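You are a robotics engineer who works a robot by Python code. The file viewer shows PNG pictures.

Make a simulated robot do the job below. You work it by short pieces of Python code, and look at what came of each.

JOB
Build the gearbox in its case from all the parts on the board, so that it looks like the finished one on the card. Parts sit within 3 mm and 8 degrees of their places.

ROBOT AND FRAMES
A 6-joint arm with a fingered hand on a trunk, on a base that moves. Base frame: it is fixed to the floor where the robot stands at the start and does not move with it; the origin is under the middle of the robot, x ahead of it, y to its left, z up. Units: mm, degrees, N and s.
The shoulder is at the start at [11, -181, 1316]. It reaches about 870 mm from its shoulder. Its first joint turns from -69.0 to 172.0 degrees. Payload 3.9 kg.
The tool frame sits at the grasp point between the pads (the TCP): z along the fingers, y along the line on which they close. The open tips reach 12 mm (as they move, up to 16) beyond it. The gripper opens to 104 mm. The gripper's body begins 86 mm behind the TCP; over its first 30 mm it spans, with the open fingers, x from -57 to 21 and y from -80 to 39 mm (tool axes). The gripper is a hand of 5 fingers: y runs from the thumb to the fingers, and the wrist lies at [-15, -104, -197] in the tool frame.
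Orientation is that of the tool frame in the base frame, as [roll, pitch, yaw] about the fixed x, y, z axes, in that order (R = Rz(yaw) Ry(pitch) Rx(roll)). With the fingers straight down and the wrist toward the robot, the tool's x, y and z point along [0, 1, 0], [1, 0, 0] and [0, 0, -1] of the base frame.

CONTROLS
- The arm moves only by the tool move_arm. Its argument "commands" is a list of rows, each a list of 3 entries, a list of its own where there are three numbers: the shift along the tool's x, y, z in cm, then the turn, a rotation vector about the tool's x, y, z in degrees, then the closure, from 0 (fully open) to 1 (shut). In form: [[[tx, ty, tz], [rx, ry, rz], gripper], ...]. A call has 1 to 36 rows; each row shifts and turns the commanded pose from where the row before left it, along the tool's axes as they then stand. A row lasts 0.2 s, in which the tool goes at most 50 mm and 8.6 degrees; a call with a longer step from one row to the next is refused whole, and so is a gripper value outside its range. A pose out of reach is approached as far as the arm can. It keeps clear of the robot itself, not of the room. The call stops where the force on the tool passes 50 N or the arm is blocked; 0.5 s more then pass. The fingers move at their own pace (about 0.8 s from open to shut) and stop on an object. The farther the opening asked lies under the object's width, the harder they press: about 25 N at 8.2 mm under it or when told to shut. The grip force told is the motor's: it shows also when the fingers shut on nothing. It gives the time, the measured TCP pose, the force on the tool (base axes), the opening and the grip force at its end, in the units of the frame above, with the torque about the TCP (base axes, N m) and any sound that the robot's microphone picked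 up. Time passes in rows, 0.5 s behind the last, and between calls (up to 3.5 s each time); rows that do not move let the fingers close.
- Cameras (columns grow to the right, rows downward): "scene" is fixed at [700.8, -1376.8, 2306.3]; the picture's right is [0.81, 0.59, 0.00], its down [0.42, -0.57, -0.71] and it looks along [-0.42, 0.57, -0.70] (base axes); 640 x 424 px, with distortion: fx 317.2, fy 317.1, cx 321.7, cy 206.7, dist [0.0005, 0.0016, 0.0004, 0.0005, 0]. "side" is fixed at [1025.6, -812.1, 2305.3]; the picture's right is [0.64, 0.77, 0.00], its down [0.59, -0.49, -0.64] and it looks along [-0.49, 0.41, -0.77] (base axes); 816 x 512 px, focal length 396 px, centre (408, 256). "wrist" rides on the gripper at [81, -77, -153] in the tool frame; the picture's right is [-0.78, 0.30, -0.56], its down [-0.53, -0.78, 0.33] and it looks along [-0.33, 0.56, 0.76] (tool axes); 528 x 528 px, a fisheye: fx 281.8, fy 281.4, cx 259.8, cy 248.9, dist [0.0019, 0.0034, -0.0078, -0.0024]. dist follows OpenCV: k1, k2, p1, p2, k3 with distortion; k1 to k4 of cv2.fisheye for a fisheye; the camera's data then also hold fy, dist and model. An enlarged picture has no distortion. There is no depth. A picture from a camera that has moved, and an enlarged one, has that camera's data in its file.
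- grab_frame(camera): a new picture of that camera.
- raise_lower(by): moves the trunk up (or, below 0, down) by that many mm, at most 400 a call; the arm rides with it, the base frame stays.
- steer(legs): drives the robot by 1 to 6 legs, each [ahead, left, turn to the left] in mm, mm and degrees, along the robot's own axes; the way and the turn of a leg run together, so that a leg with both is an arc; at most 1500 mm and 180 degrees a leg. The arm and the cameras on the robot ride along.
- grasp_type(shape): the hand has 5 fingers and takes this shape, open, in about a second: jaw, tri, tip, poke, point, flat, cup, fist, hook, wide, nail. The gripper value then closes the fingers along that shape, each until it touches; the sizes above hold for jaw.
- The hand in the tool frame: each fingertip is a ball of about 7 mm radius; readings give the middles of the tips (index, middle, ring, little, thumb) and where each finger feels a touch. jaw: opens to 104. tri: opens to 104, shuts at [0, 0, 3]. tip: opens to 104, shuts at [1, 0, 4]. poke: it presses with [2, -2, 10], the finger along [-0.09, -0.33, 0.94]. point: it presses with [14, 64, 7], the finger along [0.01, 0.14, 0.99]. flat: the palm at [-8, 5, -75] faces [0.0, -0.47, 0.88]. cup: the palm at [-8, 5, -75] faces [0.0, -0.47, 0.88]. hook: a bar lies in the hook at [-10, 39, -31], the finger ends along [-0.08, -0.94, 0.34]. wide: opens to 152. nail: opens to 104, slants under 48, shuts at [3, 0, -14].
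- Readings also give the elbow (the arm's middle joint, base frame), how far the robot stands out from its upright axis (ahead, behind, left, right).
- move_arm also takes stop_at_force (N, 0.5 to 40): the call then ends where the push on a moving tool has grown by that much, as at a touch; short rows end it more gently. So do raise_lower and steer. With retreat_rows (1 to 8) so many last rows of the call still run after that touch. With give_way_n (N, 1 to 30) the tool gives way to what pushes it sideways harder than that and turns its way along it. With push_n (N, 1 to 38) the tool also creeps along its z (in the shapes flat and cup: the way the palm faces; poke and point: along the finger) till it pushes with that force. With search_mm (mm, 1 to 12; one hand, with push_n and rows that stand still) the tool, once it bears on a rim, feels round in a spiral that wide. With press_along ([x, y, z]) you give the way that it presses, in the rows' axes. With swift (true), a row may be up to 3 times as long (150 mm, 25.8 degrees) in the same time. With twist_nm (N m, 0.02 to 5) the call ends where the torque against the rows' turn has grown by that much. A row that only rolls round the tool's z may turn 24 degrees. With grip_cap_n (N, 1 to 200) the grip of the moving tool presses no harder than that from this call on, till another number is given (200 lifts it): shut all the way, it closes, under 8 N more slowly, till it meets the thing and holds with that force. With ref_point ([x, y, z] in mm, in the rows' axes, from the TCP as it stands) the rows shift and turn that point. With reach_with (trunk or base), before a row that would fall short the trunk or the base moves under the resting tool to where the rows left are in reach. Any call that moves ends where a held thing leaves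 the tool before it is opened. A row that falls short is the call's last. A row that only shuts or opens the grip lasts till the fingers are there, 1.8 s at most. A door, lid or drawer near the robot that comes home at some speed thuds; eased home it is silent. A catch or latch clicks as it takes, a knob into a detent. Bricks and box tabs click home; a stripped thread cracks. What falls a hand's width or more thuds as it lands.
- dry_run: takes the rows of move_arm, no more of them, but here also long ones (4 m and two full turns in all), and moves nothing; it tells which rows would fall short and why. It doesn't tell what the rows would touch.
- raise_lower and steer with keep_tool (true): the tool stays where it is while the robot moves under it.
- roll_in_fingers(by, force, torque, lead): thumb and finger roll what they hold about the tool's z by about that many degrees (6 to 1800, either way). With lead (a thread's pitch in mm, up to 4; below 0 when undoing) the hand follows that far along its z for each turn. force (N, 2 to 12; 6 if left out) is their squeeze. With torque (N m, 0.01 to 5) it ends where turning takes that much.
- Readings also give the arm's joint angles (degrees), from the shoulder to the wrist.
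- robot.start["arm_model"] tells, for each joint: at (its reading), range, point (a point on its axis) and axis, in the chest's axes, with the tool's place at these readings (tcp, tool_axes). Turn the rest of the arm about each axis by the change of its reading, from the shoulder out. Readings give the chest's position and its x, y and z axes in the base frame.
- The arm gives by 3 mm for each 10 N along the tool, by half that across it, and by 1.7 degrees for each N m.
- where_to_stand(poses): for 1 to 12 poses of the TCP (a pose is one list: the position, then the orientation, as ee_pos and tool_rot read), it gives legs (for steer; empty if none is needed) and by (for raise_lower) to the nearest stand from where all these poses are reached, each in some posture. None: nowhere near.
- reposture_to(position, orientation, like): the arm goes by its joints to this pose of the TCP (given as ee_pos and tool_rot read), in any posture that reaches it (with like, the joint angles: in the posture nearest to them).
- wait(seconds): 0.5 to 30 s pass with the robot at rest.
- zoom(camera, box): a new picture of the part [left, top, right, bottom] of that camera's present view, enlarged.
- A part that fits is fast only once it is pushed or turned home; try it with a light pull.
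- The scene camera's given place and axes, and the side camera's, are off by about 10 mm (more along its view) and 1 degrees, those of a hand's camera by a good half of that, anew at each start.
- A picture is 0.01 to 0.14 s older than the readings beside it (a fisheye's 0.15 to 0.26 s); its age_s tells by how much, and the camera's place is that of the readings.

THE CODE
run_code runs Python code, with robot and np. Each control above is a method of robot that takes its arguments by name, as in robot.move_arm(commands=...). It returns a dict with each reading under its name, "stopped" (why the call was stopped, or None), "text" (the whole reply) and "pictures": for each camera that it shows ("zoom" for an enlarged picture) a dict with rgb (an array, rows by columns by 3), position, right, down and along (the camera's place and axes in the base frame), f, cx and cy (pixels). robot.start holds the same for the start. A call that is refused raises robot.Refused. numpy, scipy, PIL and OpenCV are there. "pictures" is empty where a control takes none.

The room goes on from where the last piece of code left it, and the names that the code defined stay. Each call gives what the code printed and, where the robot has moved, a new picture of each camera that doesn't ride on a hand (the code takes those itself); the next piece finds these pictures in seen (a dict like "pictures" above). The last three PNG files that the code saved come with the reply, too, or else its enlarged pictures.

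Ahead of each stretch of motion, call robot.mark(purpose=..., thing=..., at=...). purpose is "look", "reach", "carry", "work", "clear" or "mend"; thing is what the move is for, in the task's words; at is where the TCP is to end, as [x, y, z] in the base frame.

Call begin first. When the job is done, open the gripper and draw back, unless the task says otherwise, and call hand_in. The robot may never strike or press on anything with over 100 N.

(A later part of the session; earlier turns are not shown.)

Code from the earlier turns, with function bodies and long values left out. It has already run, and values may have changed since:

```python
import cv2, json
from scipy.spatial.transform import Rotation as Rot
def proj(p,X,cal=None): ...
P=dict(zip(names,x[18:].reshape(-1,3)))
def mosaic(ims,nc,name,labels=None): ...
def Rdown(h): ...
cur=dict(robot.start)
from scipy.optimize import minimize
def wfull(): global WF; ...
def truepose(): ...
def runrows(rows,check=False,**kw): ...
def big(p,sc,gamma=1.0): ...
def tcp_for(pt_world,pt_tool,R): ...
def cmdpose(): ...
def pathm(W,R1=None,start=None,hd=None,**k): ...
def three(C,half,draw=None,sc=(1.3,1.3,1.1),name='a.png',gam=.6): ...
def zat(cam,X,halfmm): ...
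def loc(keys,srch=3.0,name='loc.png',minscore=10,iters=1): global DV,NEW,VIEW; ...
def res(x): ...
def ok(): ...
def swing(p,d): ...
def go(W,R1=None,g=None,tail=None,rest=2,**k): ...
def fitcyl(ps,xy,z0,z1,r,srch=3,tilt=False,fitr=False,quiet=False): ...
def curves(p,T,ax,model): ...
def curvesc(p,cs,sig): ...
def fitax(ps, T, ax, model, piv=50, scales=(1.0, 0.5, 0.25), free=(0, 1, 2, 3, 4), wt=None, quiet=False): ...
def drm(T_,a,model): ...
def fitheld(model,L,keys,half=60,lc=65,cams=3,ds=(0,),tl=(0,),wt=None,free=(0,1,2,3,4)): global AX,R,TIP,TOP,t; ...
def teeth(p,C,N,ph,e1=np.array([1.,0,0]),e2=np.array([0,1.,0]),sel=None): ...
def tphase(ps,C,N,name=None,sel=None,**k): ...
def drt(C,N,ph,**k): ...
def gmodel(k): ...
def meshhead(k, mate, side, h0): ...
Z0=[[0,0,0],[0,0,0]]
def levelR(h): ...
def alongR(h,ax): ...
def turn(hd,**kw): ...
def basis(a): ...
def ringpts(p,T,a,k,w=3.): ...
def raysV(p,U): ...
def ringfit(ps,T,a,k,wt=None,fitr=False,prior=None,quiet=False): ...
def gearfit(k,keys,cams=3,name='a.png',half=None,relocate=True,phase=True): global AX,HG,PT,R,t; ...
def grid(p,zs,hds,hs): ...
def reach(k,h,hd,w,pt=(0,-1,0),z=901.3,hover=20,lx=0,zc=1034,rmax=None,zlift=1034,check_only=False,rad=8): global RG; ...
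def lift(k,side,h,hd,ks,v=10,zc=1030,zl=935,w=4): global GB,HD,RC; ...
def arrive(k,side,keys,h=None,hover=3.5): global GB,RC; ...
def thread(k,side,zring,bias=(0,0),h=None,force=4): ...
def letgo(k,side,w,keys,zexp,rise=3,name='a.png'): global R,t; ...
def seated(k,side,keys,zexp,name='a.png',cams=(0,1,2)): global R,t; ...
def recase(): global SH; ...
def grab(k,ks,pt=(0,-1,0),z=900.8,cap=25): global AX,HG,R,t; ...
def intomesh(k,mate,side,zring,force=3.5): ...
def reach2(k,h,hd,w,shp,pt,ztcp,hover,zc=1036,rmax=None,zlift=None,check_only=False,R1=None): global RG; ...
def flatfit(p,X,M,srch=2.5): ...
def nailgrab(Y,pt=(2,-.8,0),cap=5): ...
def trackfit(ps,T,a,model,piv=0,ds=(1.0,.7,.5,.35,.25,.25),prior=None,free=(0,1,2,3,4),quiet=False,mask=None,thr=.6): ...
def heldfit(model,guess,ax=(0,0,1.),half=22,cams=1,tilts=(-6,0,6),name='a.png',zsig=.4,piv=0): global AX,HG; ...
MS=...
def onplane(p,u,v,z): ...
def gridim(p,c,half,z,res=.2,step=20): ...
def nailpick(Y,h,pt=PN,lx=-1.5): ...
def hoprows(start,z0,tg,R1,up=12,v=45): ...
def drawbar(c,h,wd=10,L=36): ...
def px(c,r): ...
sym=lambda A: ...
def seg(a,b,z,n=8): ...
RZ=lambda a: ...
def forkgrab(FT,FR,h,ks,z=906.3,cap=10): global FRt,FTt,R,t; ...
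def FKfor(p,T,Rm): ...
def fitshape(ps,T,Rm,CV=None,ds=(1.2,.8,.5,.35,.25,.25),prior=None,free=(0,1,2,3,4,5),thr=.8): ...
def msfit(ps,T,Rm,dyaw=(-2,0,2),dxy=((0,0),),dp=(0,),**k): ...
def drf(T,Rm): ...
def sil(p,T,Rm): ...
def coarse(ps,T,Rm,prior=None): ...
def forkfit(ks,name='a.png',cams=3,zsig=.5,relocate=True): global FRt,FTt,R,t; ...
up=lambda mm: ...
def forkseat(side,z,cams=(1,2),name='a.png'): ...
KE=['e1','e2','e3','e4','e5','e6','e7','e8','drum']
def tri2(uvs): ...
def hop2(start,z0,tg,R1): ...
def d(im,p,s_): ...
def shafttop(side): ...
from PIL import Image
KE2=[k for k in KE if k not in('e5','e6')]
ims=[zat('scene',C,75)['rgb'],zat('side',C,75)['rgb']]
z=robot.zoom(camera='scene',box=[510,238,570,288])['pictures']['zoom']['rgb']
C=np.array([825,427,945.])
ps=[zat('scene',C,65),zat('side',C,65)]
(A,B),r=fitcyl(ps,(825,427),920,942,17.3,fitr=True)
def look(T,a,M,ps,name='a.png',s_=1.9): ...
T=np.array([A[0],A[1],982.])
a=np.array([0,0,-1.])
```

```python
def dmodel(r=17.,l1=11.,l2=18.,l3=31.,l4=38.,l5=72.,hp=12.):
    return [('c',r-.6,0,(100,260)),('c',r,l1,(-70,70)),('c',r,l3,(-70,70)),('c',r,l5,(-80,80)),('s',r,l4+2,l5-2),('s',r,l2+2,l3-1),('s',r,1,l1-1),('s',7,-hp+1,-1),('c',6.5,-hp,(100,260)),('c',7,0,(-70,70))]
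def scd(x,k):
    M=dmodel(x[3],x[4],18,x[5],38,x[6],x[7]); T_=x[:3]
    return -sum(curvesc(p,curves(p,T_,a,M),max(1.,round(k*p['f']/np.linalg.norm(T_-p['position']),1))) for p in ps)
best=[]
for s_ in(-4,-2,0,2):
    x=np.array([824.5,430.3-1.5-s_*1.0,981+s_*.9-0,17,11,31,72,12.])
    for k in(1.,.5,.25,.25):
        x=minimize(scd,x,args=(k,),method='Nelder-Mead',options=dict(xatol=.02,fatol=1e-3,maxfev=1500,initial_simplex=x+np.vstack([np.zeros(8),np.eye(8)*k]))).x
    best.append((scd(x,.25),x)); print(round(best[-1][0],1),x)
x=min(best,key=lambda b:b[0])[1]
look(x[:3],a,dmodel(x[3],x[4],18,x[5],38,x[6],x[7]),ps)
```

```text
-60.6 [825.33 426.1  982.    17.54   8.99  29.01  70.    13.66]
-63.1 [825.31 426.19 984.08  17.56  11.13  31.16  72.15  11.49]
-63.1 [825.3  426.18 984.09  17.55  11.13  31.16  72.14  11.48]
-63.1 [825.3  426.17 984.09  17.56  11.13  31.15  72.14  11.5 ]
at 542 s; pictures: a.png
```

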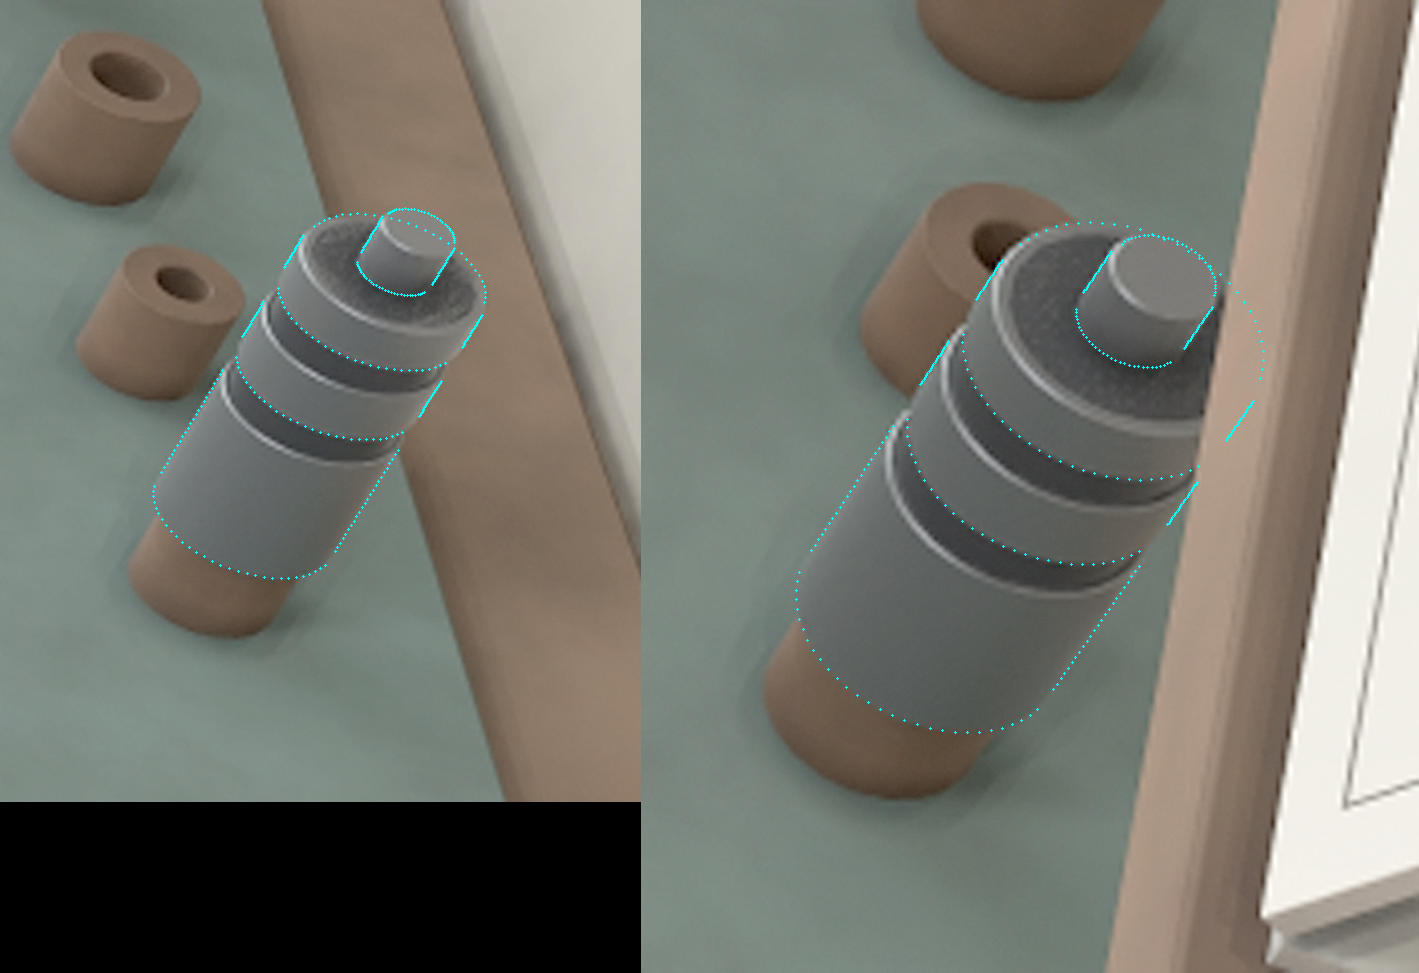

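```python
P['drumT']=np.array([825.3,426.2,984.1]); MD=dmodel(17.5,11.1,18,31.1,38,72.1,11.6)
reach2('drumT',27,56,50,'tri',(-.5,.3),964.6,36,zc=1032,rmax=690,check_only=True)
reach2('drumT',27,56,50,'tri',(-.5,.3),964.6,36,zc=1032,rmax=690)
wfull(); t,R=loc([],name=None)
three(P['drumT']-[0,0,20],55,drm(P['drumT'],a,MD))
Image.fromarray(robot.grab_frame(camera='wrist')['pictures']['wrist']['rgb']).save('c.png')
print(cur['fingertips'])
```

```text
up [ 816.16  -21.64 1032.  ] margins [27, 32, 29, 26, 25, 25, 23] [27, 32, 36, 36, 35, 35]
  up [ 816.16  -21.64 1032.  ] margins [27, 32, 29, 26, 25, 25, 23] [27, 32, 36, 36, 35, 35]
t 544.2 pos [815.7, -21.3, 1031.8] F [0.0, 0.5, -0.2] T [0.03, -0.05, 0.0] w 72.2 gf 0.1 stop  []
  rows 7 free est [ 816.16  -21.64 1032.  ] q [38, 10, 0, 85, -6, -89, 23]
t 546.5 pos [762.6, 396.5, 1032.3] F [0.8, -0.6, -0.2] T [0.02, 0.0, 0.01] w 72.2 gf 0.0 stop  []
  base [140.7, 104.9, 55.6]
t 548.2 pos [825.1, 425.6, 999.6] F [0.2, -0.5, 0.6] T [-0.02, -0.04, -0.03] w 49.4 gf 0.1 stop  ['mean force: [-0.27, 0.02, 0.05]']
  rows 8 free est [ 824.81  426.51 1000.6 ] q [48, 12, 0, 60, -5, -74, 22]
loc [825.1 425.6 999.6] off [-0. -0.  0.] tilt [-0.22 -0.  ] head 26.80 
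[[8.9, 32.5, 3.9], [-8.1, 31.8, 4.1], [-25.3, -6.2, -55.0], [-36.1, -7.9, -62.5], [0.1, -33.1, 3.2]]
at 548 s; pictures: scene, side, a.png, c.png
```

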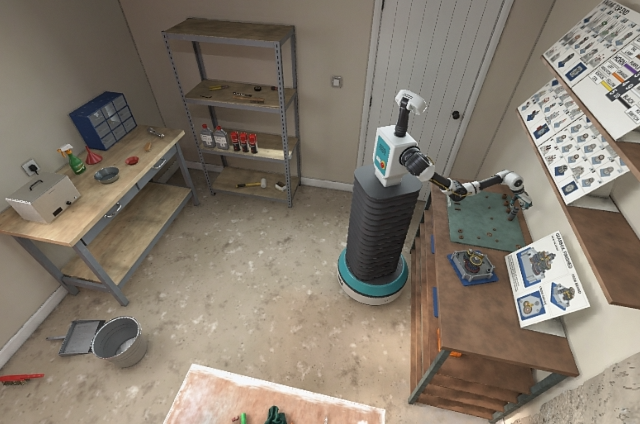

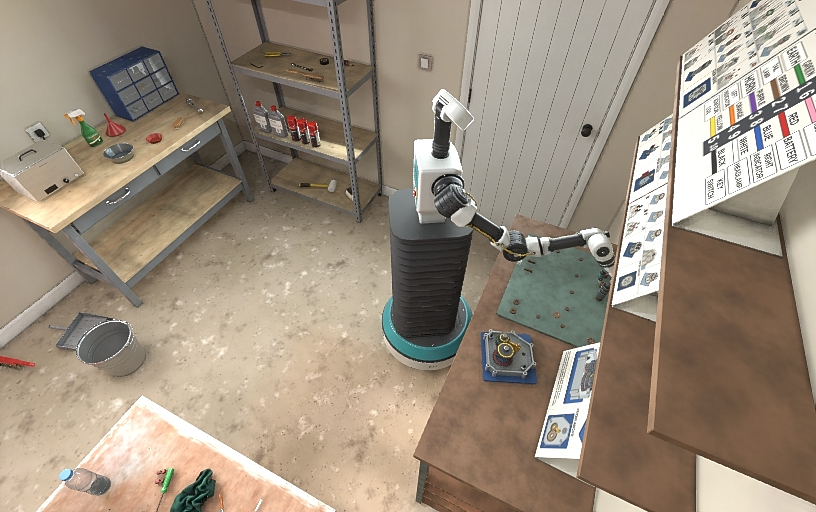

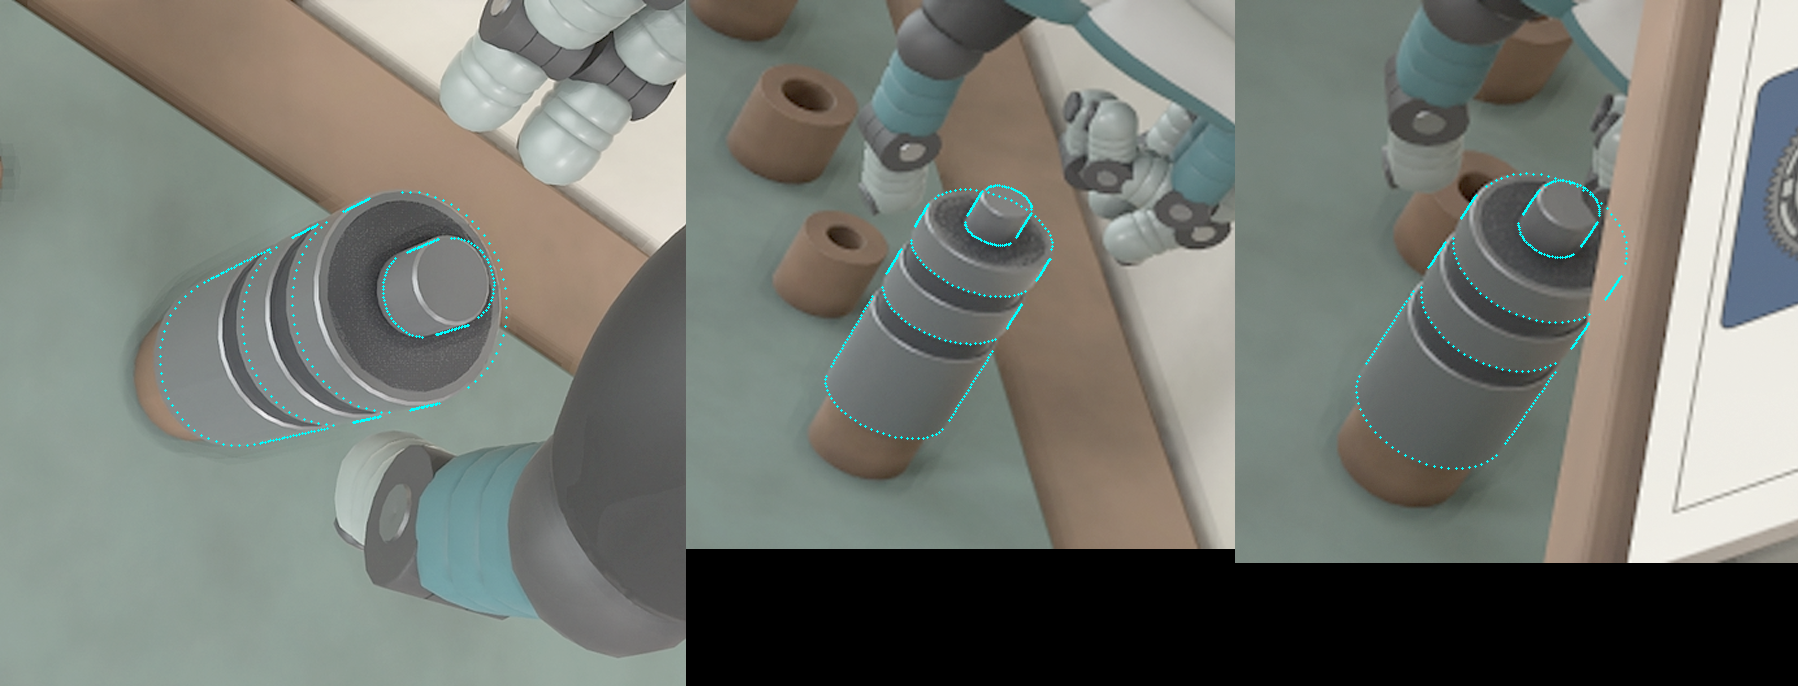

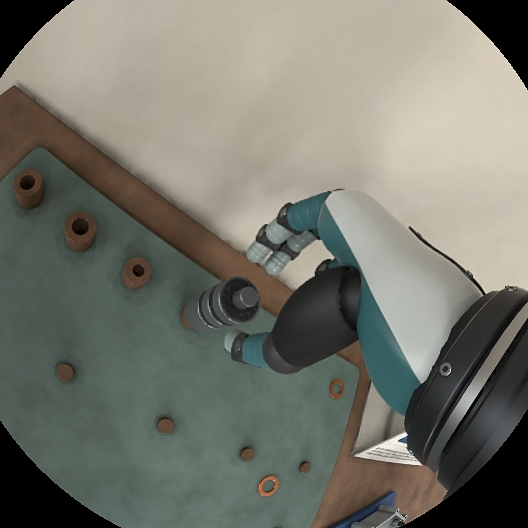

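```python
t,R=loc(['wash1','wash2','pad3','pad4','pad6','pad7'],srch=3,iters=2,name=None)
C=P['drumT']-[0,0,20]; ps=three(C,55,None)
def dmodel2(r,l1,l3,l5,hp,rt,rp,rpt):
    return [('c',rt,0,(110,250)),('c',r,l1,(-70,70)),('c',r,l3,(-70,70)),('c',r,l5,(-80,80)),('s',r,41,l5-2),('s',r,20,l3-1),('s',r,1.5,l1-1),('s',rp,-hp+1.5,-1),('c',rpt,-hp,(100,260)),('c',rp,0,(-70,70))]
def scd(x,k):
    M=dmodel2(*x[3:11]); s=0
    for p in ps:
        T_=x[:3]+(np.array([x[11],x[12],0]) if p['cam']!='wrist' else 0)
        s-=curvesc(p,curves(p,T_,a,M),max(1.,round(k*p['f']/np.linalg.norm(T_-p['position']),1)))*(2 if p['cam']=='wrist' else 1)
    return s
x=np.array([*P['drumT'],17.5,11.1,31.1,72.1,11.6,16.4,7,6.5,0,0])
for k in(.5,.25,.25,.2):
    x=minimize(scd,x,args=(k,),method='Nelder-Mead',options=dict(xatol=.02,fatol=1e-3,maxfev=2500,initial_simplex=x+np.vstack([np.zeros(13),np.eye(13)*k]))).x
print(scd(x,.2),x)
MD=dmodel2(*x[3:11]); XD=x[:3].copy()
three(C,55,drm(XD,a,MD)); print('in tool',(XD-t)@R)
recase(); print(P['drum'])
```

```text
loc [825.86 423.09 997.59] off [ 0.76 -2.51 -2.01] tilt [-0.01 -0.05] head 26.88 wash1:1.56 wash2:2.20 pad3:0.06 pad4:0.97 pad6:1.27 pad7:1.63
-134.9065396196596 [824.5  424.62 984.    17.4   11.39  31.28  72.2    9.32  14.71   7.15   9.02   0.75   1.67]
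in tool [ 1.98 -0.51 13.58]
case [-4.34 -8.85  1.04] e1:0.6 e2:0.5 e3:0.6 e4:0.6 e5:0.6 e6:0.3 e7:0.2 e8:0.5 drum:0.1 e1:0.6 e2:1.6 e3:0.4 e4:0.4 e5:0.1 e6:1.0 e7:1.2 e8:0.6
case moved [ 0.26 -0.02  0.  ]
[791.57 -36.79 918.72]
at 548 s; pictures: a.png
```

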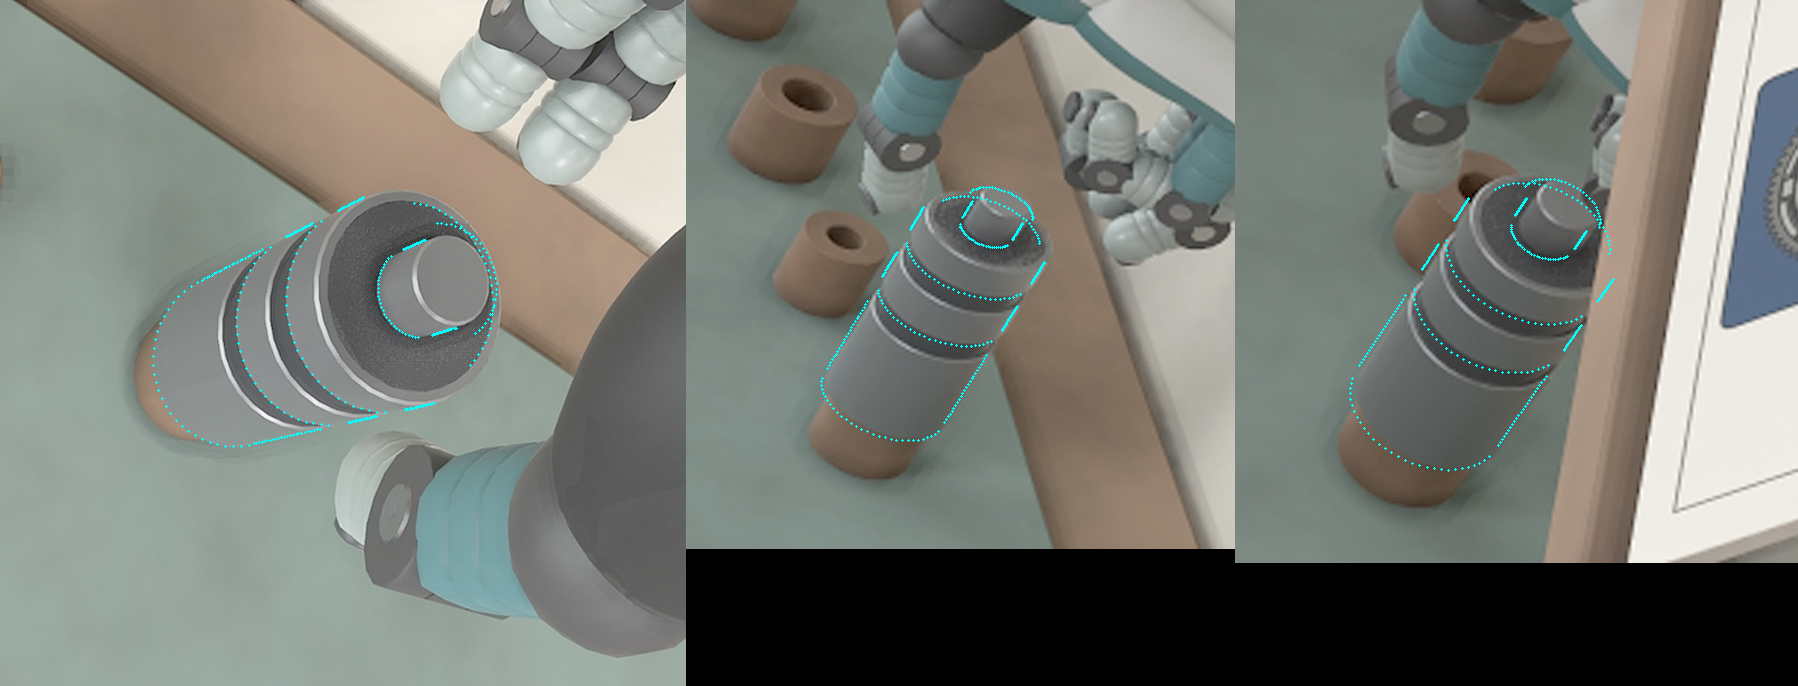

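```python
t,R=loc([],name=None); ps=three(C,55,None)
MD=[('c',15,0,(-90,90),('wrist',)),('c',15,0,(90,270),('wrist',)),('c',17.5,11.2,(-70,70)),('c',17.5,31.2,(-70,70)),('c',17.5,72.1,(-80,80)),('s',17.5,41,70),('s',17.5,20,30),('s',17.5,1.5,10),('s',7,-10,-1),('c',7,0,(-70,70)),('c',6.6,-11.6,(100,200))]
XD,_=fitax(ps[:1],P['drumT'].copy(),a,MD,piv=30,scales=(.5,.25),free=(0,1)); print((XD-t)@R)
X2,_=fitax(ps[:1],XD.copy(),a,MD,piv=30,scales=(.5,.25),free=(0,1,2)); print((X2-t)@R)
X3,a3=fitax(ps[:1],XD.copy(),a,MD,piv=30,scales=(.5,.25)); print((X3-t)@R)
three(C,55,drm(XD,a,MD))
```

```text
loc [825.1 425.6 999.6] off [-0. -0.  0.] tilt [-0.22 -0.  ] head 26.80 
fit top [824.44 426.92 984.1 ] tilt [0. 0.] score 37.3
[ 1.45  0.06 15.5 ]
fit top [824.1  427.03 984.66] tilt [0. 0.] score 37.6
[ 1.7  -0.2  14.94]
fit top [824.13 427.06 984.63] tilt [-0.03 -0.12] score 37.7
[ 1.72 -0.16 14.98]
at 548 s; pictures: a.png
```

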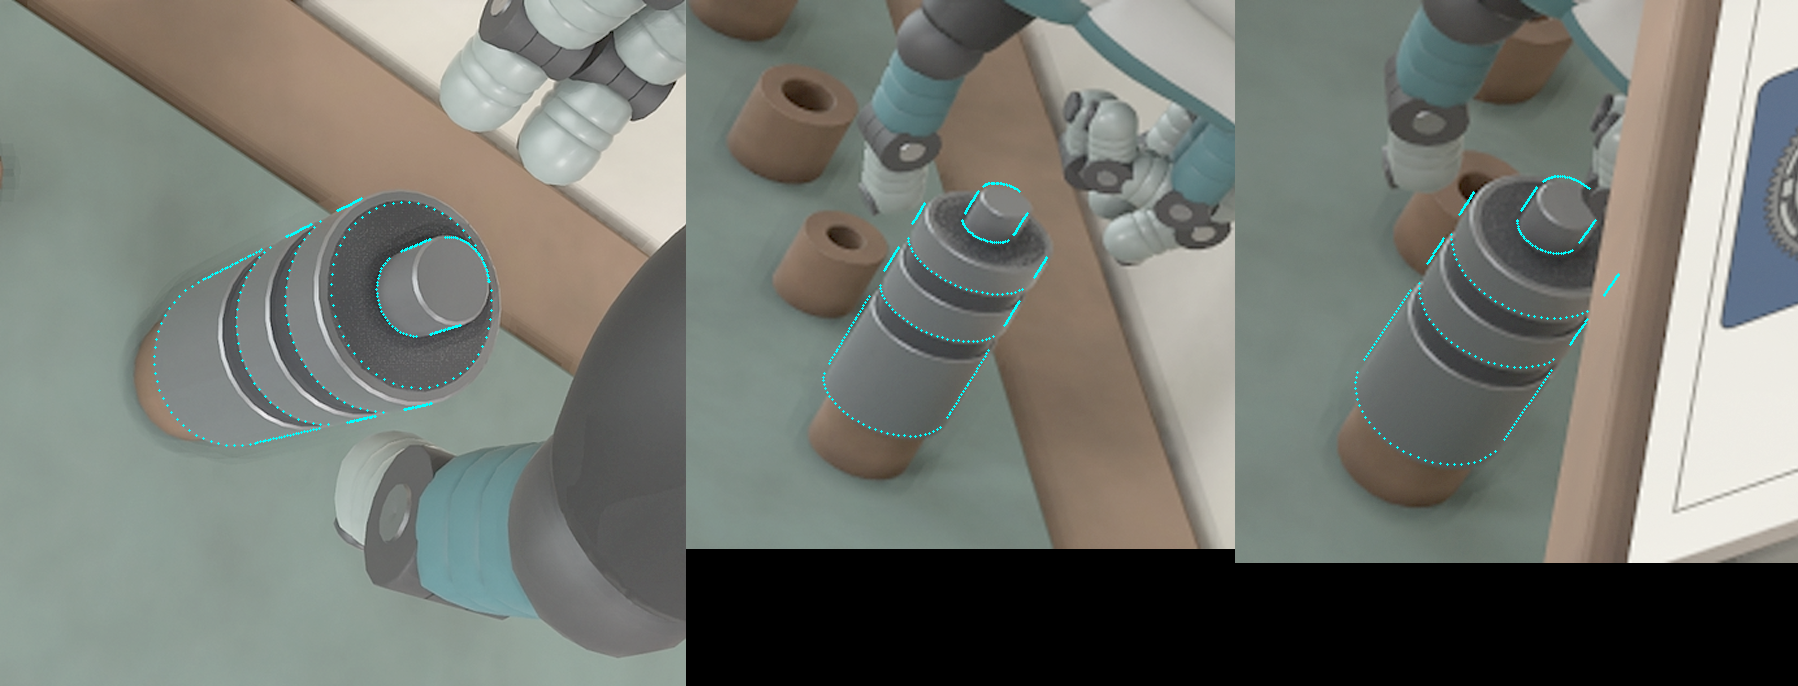

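```python
XD=(XD+X2)/2; R1=Rdown(27); tg=tcp_for(XD,[0,0,0],R1); tg[2]=964.2
robot.mark(purpose='reach',thing='drum',at=np.round(tg,1).tolist())
go([[tg[0],tg[1],992],tg],R1,rspan=(0,.4),v=5,v0=4,v1=3,rad=3,kw=dict(stop_at_force=3),rest=2); ok()
te,Re=truepose(); TOP=(XD-te)@Re; AX=Re.T@a
fitheld(MD,93,[],half=60,lc=30,cams=1)
print(np.degrees(AX[:2]),cur['fingertips'])
```

```text
t 550.3 pos [825.0, 427.4, 965.6] F [-0.4, -0.2, -0.2] T [-0.02, -0.01, -0.01] w 49.4 gf 0.1 stop  ['mean force: [0.36, 0.18, -0.51]']
  rows 10 free est [824.27 426.98 964.2 ] q [47, 12, 0, 56, -6, -68, 23]
loc [825.  427.4 965.6] off [-0. -0.  0.] tilt [-0.22 -0.  ] head 26.80 
  top [824.79 427.43 985.17] tilt [ 0.03 -0.11] [np.float64(35.9)]
TOP [  0.16  -0.24 -19.57] tip [824.84 427.25 892.17]
[-0.21  0.18] [[8.9, 32.5, 3.9], [-8.1, 31.8, 4.1], [-25.3, -6.2, -55.0], [-36.1, -7.9, -62.5], [0.1, -33.1, 3.2]]
at 550 s; pictures: scene, side, a.png
```

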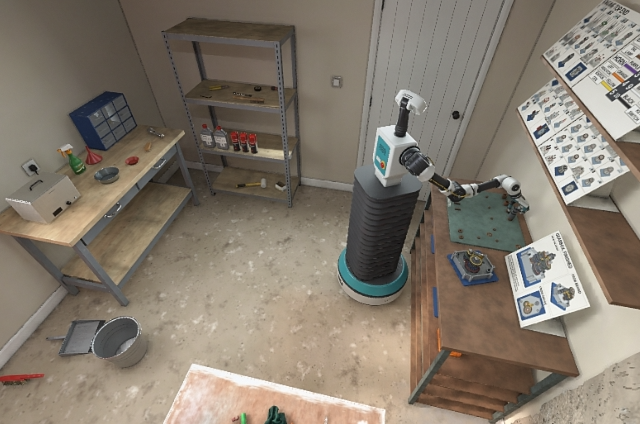

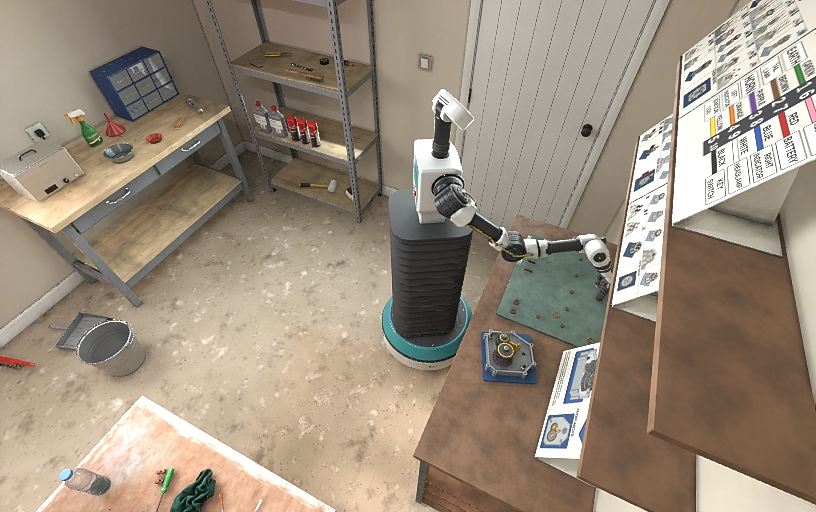

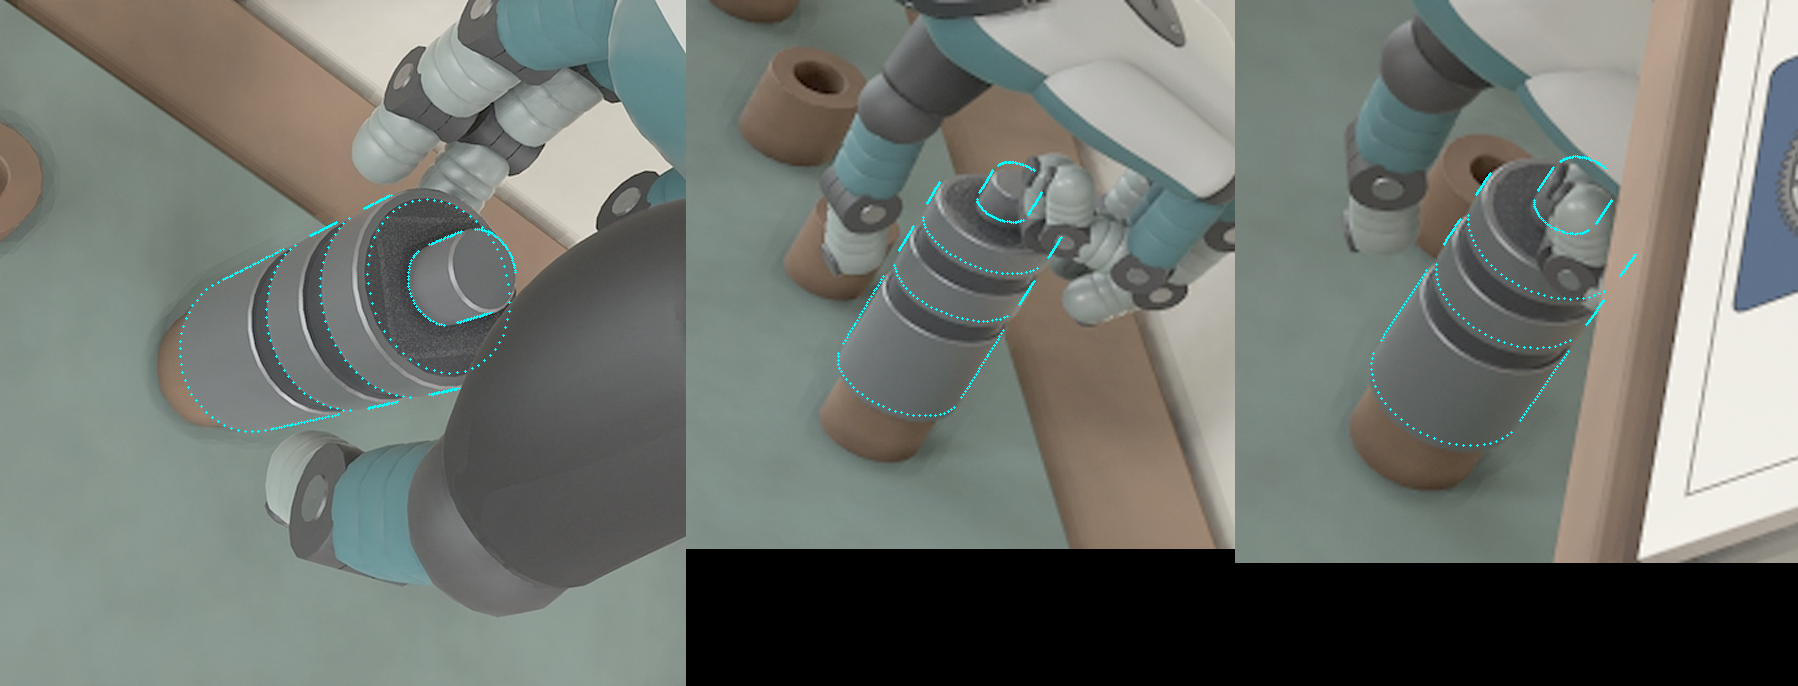

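```python
runrows([Z0+[1.0],Z0+[1.0]],grip_cap_n=18); ok()
fitheld(MD,93,[],half=60,lc=30,cams=1)
print(np.degrees(AX[:2]),cur['fingertips'])
```

```text
t 552.4 pos [825.1, 427.4, 965.3] F [-0.9, 0.1, 0.4] T [-0.02, 0.03, -0.01] w 25.1 gf 18.6 stop  ['mean force: [-0.08, -0.21, 0.09]', 'touch: [[5.7, 16.6, 3.3], [-7.1, 15.6, 3.7], -, -, [1.1, -18.4, 3.1]]']
  rows 2 free est [825.  427.4 965.6] head 26.8 q [47, 12, 0, 56, -6, -68, 23]
loc [825.1 427.4 965.3] off [-0. -0.  0.] tilt [-0.22 -0.  ] head 27.00 
  top [825.22 426.99 984.7 ] tilt [-0.35 -0.02] [np.float64(33.6)]
TOP [ -0.39  -0.15 -19.4 ] tip [824.65 426.95 891.7 ]
[ 0.04 -0.13] [[9.2, 19.5, 4.3], [-8.7, 20.0, 4.1], [-25.0, -7.6, -63.4], [-36.7, -7.2, -68.9], [-0.2, -21.5, 3.4]]
at 552 s; pictures: scene, side, a.png
```

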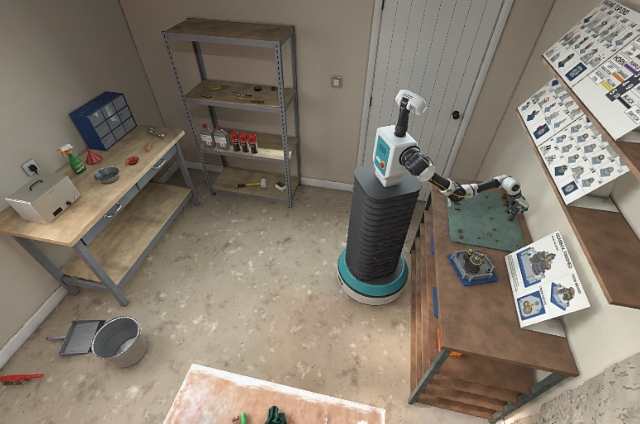

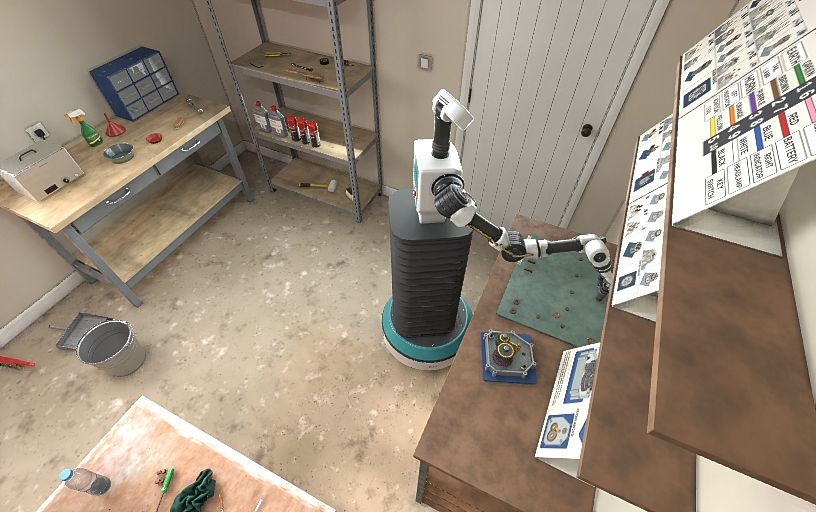

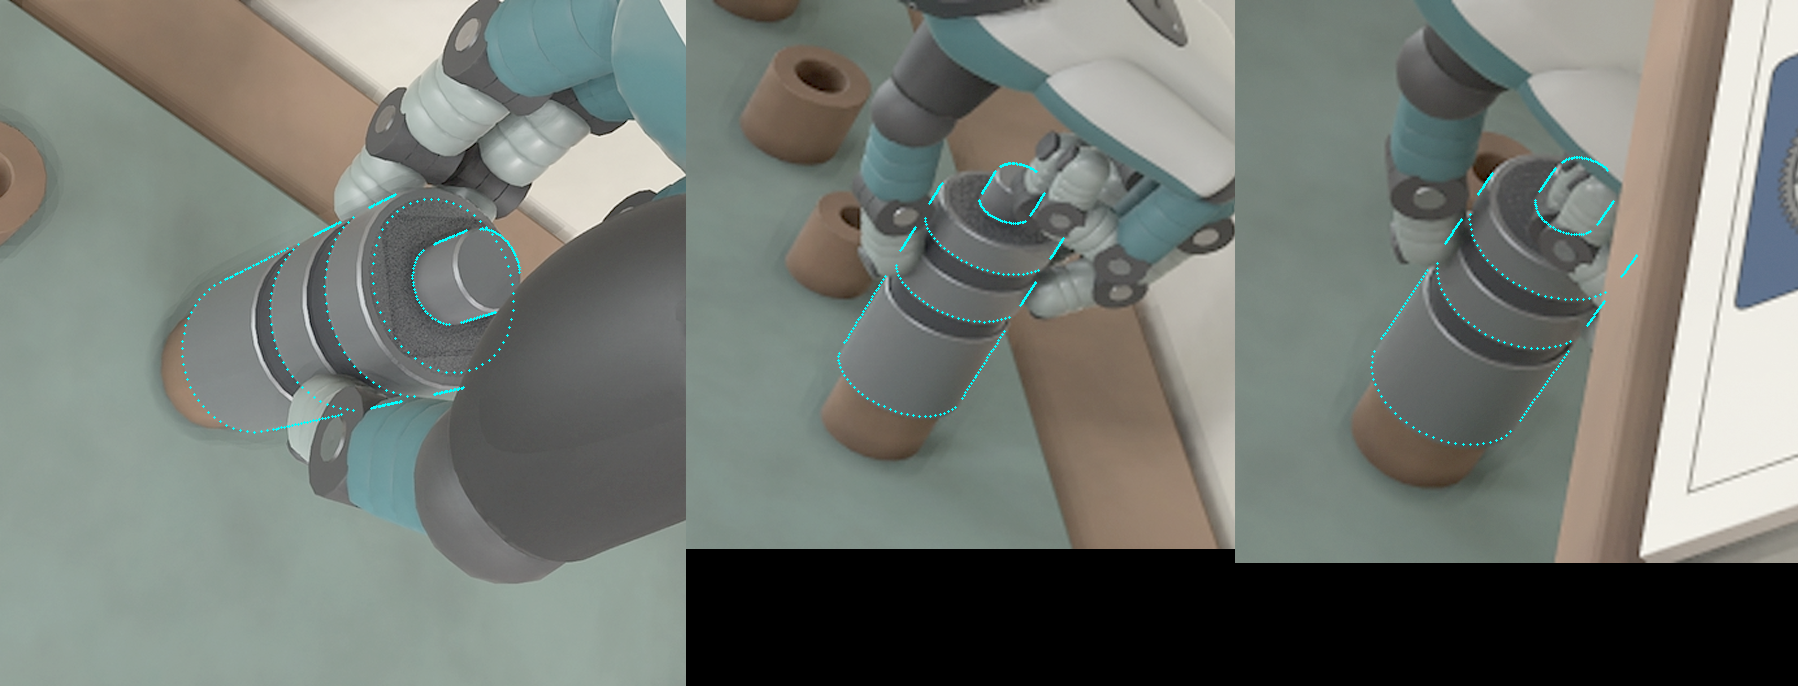

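```python
robot.mark(purpose='carry',thing='drum',at=[791.6,-36.8,971.5])
tc=cmdpose()[0]; top0=TOP.copy()
go([[tc[0],tc[1],tc[2]+42]],None,v=5,v0=2,v1=5,far=True,kw=dict(stop_at_force=12),rest=2); ok()
fitheld(MD,93,[],half=65,lc=45,cams=1)
print(TOP-top0,np.degrees(AX[:2]),cur['fingertips'])
```

```text
t 554.8 pos [824.2, 428.2, 1007.6] F [-0.2, 0.9, -3.2] T [0.02, 0.02, -0.01] w 25.2 gf 18.0 stop  ['mean force: [0.05, -0.02, -2.67]', 'touch: [[6.0, 15.8, 4.3], [-7.5, 16.3, 3.8], -, -, [0.7, -16.3, 3.1]]']
  rows 11 free est [ 824.3   428.03 1007.08] q [49, 12, 0, 61, -5, -75, 22]
loc [ 824.2  428.2 1007.6] off [-0. -0.  0.] tilt [-0.22 -0.  ] head 26.90 
  top [ 824.31  428.08 1027.07] tilt [-0.32 -0.31] [np.float64(37.8)]
TOP [ -0.12  -0.03 -19.47] tip [823.78 427.57 934.07]
[ 0.27  0.12 -0.06] [-0.23 -0.23] [[9.2, 19.5, 4.3], [-8.7, 20.0, 4.1], [-24.7, -3.7, -65.7], [-36.8, -6.3, -70.0], [-0.2, -21.5, 3.4]]
at 555 s; pictures: scene, side, a.png
```

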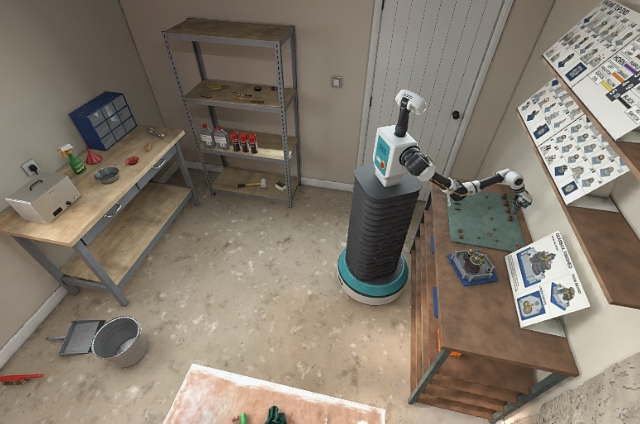

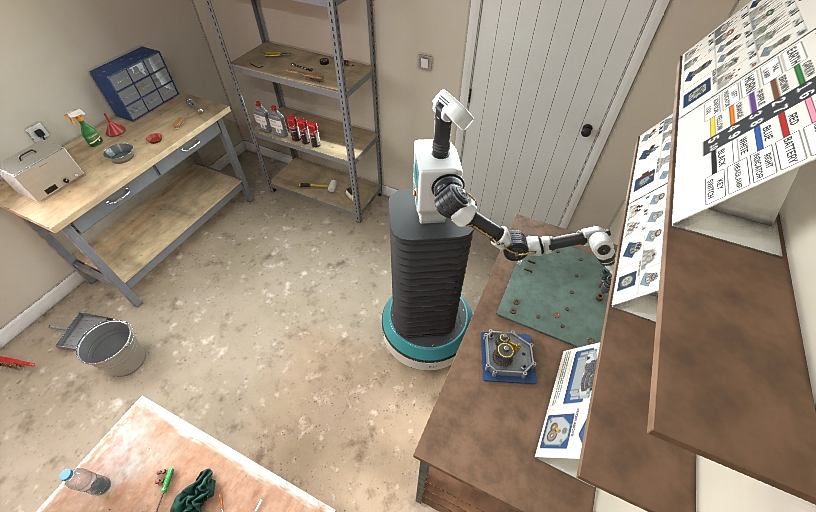

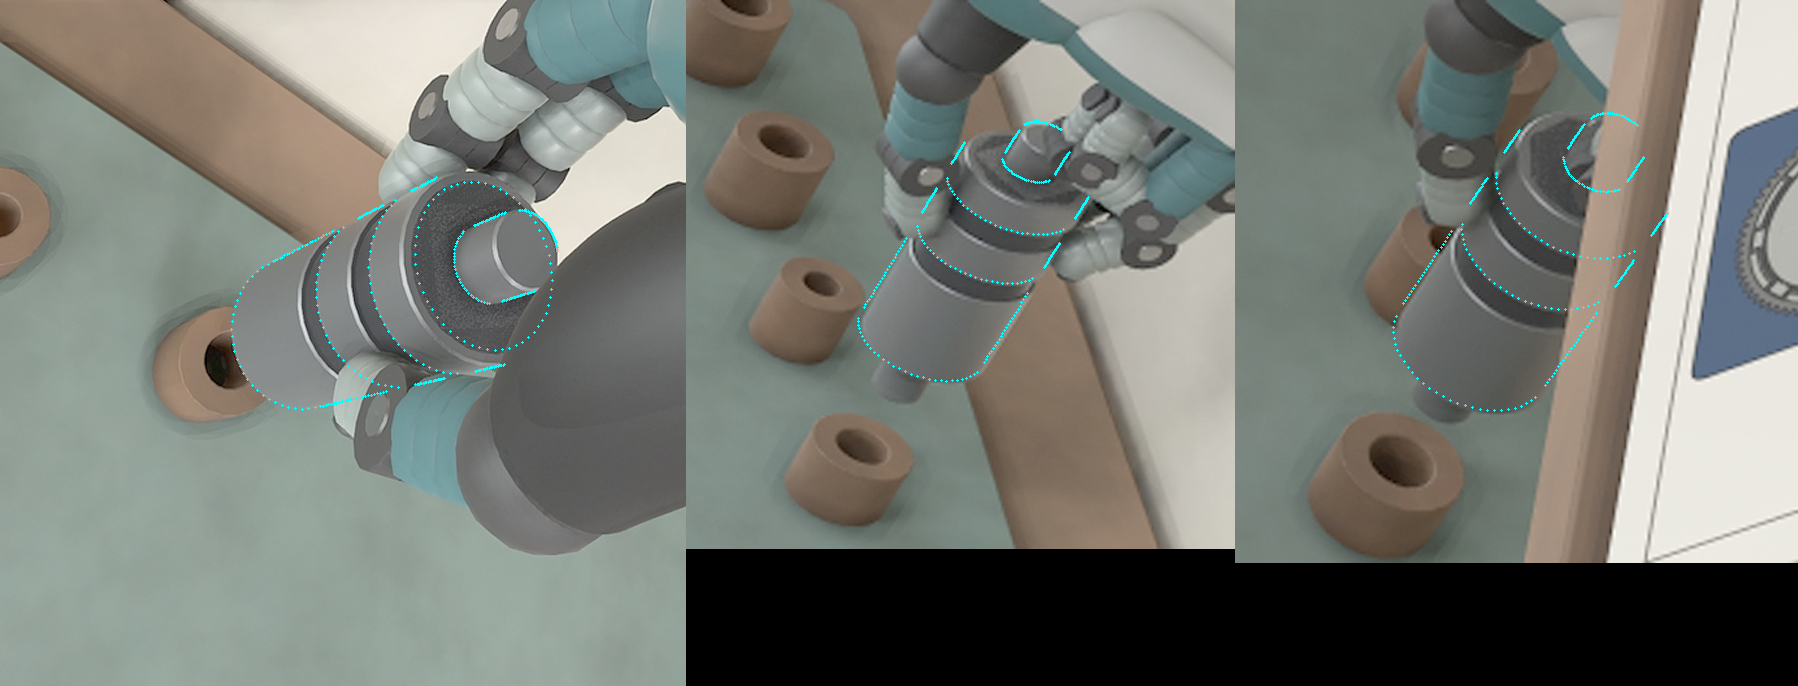

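```python
T=t+R@TOP; aa=R@AX; ps=[zat('scene',T+aa*70,35),zat('side',T+aa*70,35)]
Tf,_=fitax(ps,T.copy(),aa,[('c',17.5,72.1,(-80,80)),('s',17.5,50,70)],piv=60,scales=(.5,.25),free=(0,1))
for p in ps:
    ls=np.arange(85,100,.25); sc=np.array([curvesc(p,curves(p,Tf,aa,[('c',6.8,l,(-60,60))]),1.5) for l in ls]); print(p['cam'],ls[sc.argmax()],sc.max())
look(Tf,aa,[('c',17.5,72.1,(-80,80)),('c',7,94,(-90,90))],ps,s_=1.2)
```

```text
fit top [ 825.31  427.49 1027.07] tilt [-0.32 -0.31] score 13.7
scene 91.75 2.3100569489080214
side 91.5 3.0232694082929212
at 555 s; pictures: a.png
```

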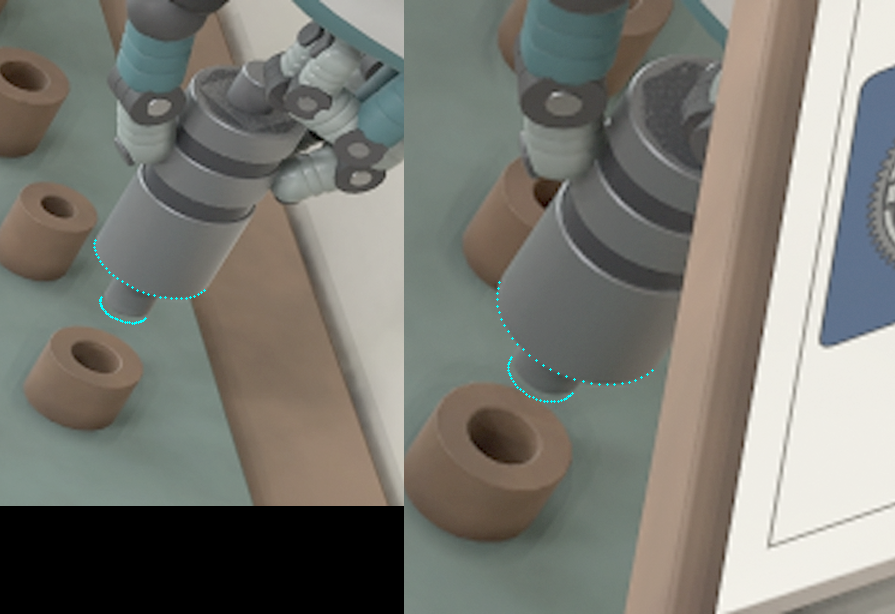

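```python
LD=93.5; TIP=TOP+LD*AX; RC=levelR(-4); HD=25
th=tcp_for(P['drum']+[0,0,6],TIP,RC); mid=np.array([th[0]+8,th[1]+16,1025.])
d=cur['robot x, y, heading'][2]-HD; Rz=Rot.from_euler('z',d,degrees=True).as_matrix(); upp=swing(mid,d)
tc=cmdpose()[0]; W=[[tc[0]-3,tc[1]-1,1020],upp]
print(upp,pathm(W,Rz@RC,rspan=(.1,1)),pathm([[th[0],th[1],1012],th,th-[0,0,30]],RC,start=(mid,RC),hd=HD))
top0=TOP.copy()
go(W,Rz@RC,rspan=(.1,1),v=20,v0=5,v1=6,rad=12,far=True,rest=0); ok()
turn(HD)
go([[th[0],th[1],1012],th],RC,v=8,v0=4,v1=3,rad=8,far=True,rest=3); ok()
KE3=[k for k in KE if k!='drum']
loc(KE3,srch=4,iters=2)
tip=fitheld(MD,LD,KE3,half=70,lc=55,cams=1); print('slip',TOP-top0,np.degrees(AX[:2]),'tip off',tip-P['drum'])
```

```text
[ 771.8   332.33 1025.  ] [36, 31, 27, 25, 24] [25, 28, 29, 28]
t 556.7 pos [771.2, 333.9, 1026.7] F [0.7, 0.5, -3.1] T [-0.02, 0.01, -0.03] w 25.0 gf 18.2 stop  ['touch: [[6.0, 16.2, 3.3], [-8.8, 15.9, 4.4], -, -, [0.9, -16.9, 3.1]]']
  rows 7 free est [ 771.8   332.33 1025.  ] q [30, 20, 0, 96, 3, -92, 25]
t 558.5 pos [799.4, -21.5, 1025.5] F [-0.6, 1.0, -2.6] T [0.02, -0.01, 0.01] w 25.0 gf 18.0 stop  ['touch: [[6.2, 15.8, 3.8], [-8.2, 16.3, 3.5], -, -, [-0.2, -17.0, 3.2]]']
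  base [132.7, 105.8, 24.6]
t 560.1 pos [793.0, -36.3, 998.2] F [-0.2, 0.6, -3.0] T [0.0, 0.02, 0.02] w 24.9 gf 18.3 stop  ['mean force: [-0.05, -0.19, -3.1]', 'touch: [[7.7, 14.8, 3.9], [-7.6, 16.3, 4.0], -, -, [0.1, -16.6, 3.2]]']
  rows 8 free est [791.69 -36.6  998.75] q [25, 22, 0, 96, 5, -88, 27]
loc [792.51 -37.4  998.89] off [-0.49 -1.1   0.69] tilt [0.17 0.17] head -4.05 e1:0.13 e2:0.12 e3:0.08 e4:0.07 e8:0.09
loc [792.5  -37.39 998.9 ] off [-0.5  -1.09  0.7 ] tilt [0.17 0.18] head -4.05 e1:0.13 e2:0.12 e3:0.08 e4:0.07 e8:0.08
  top [ 792.36  -37.51 1018.88] tilt [-0.08 -0.09] [np.float64(40.7)]
TOP [ -0.06  -0.08 -19.98] tip [792.24 -37.65 925.38]
slip [ 0.06 -0.05 -0.51] [-0.28 -0.23] tip off [ 0.67 -0.86  6.66]
at 560 s; pictures: scene, side, loc.png, a.png
```

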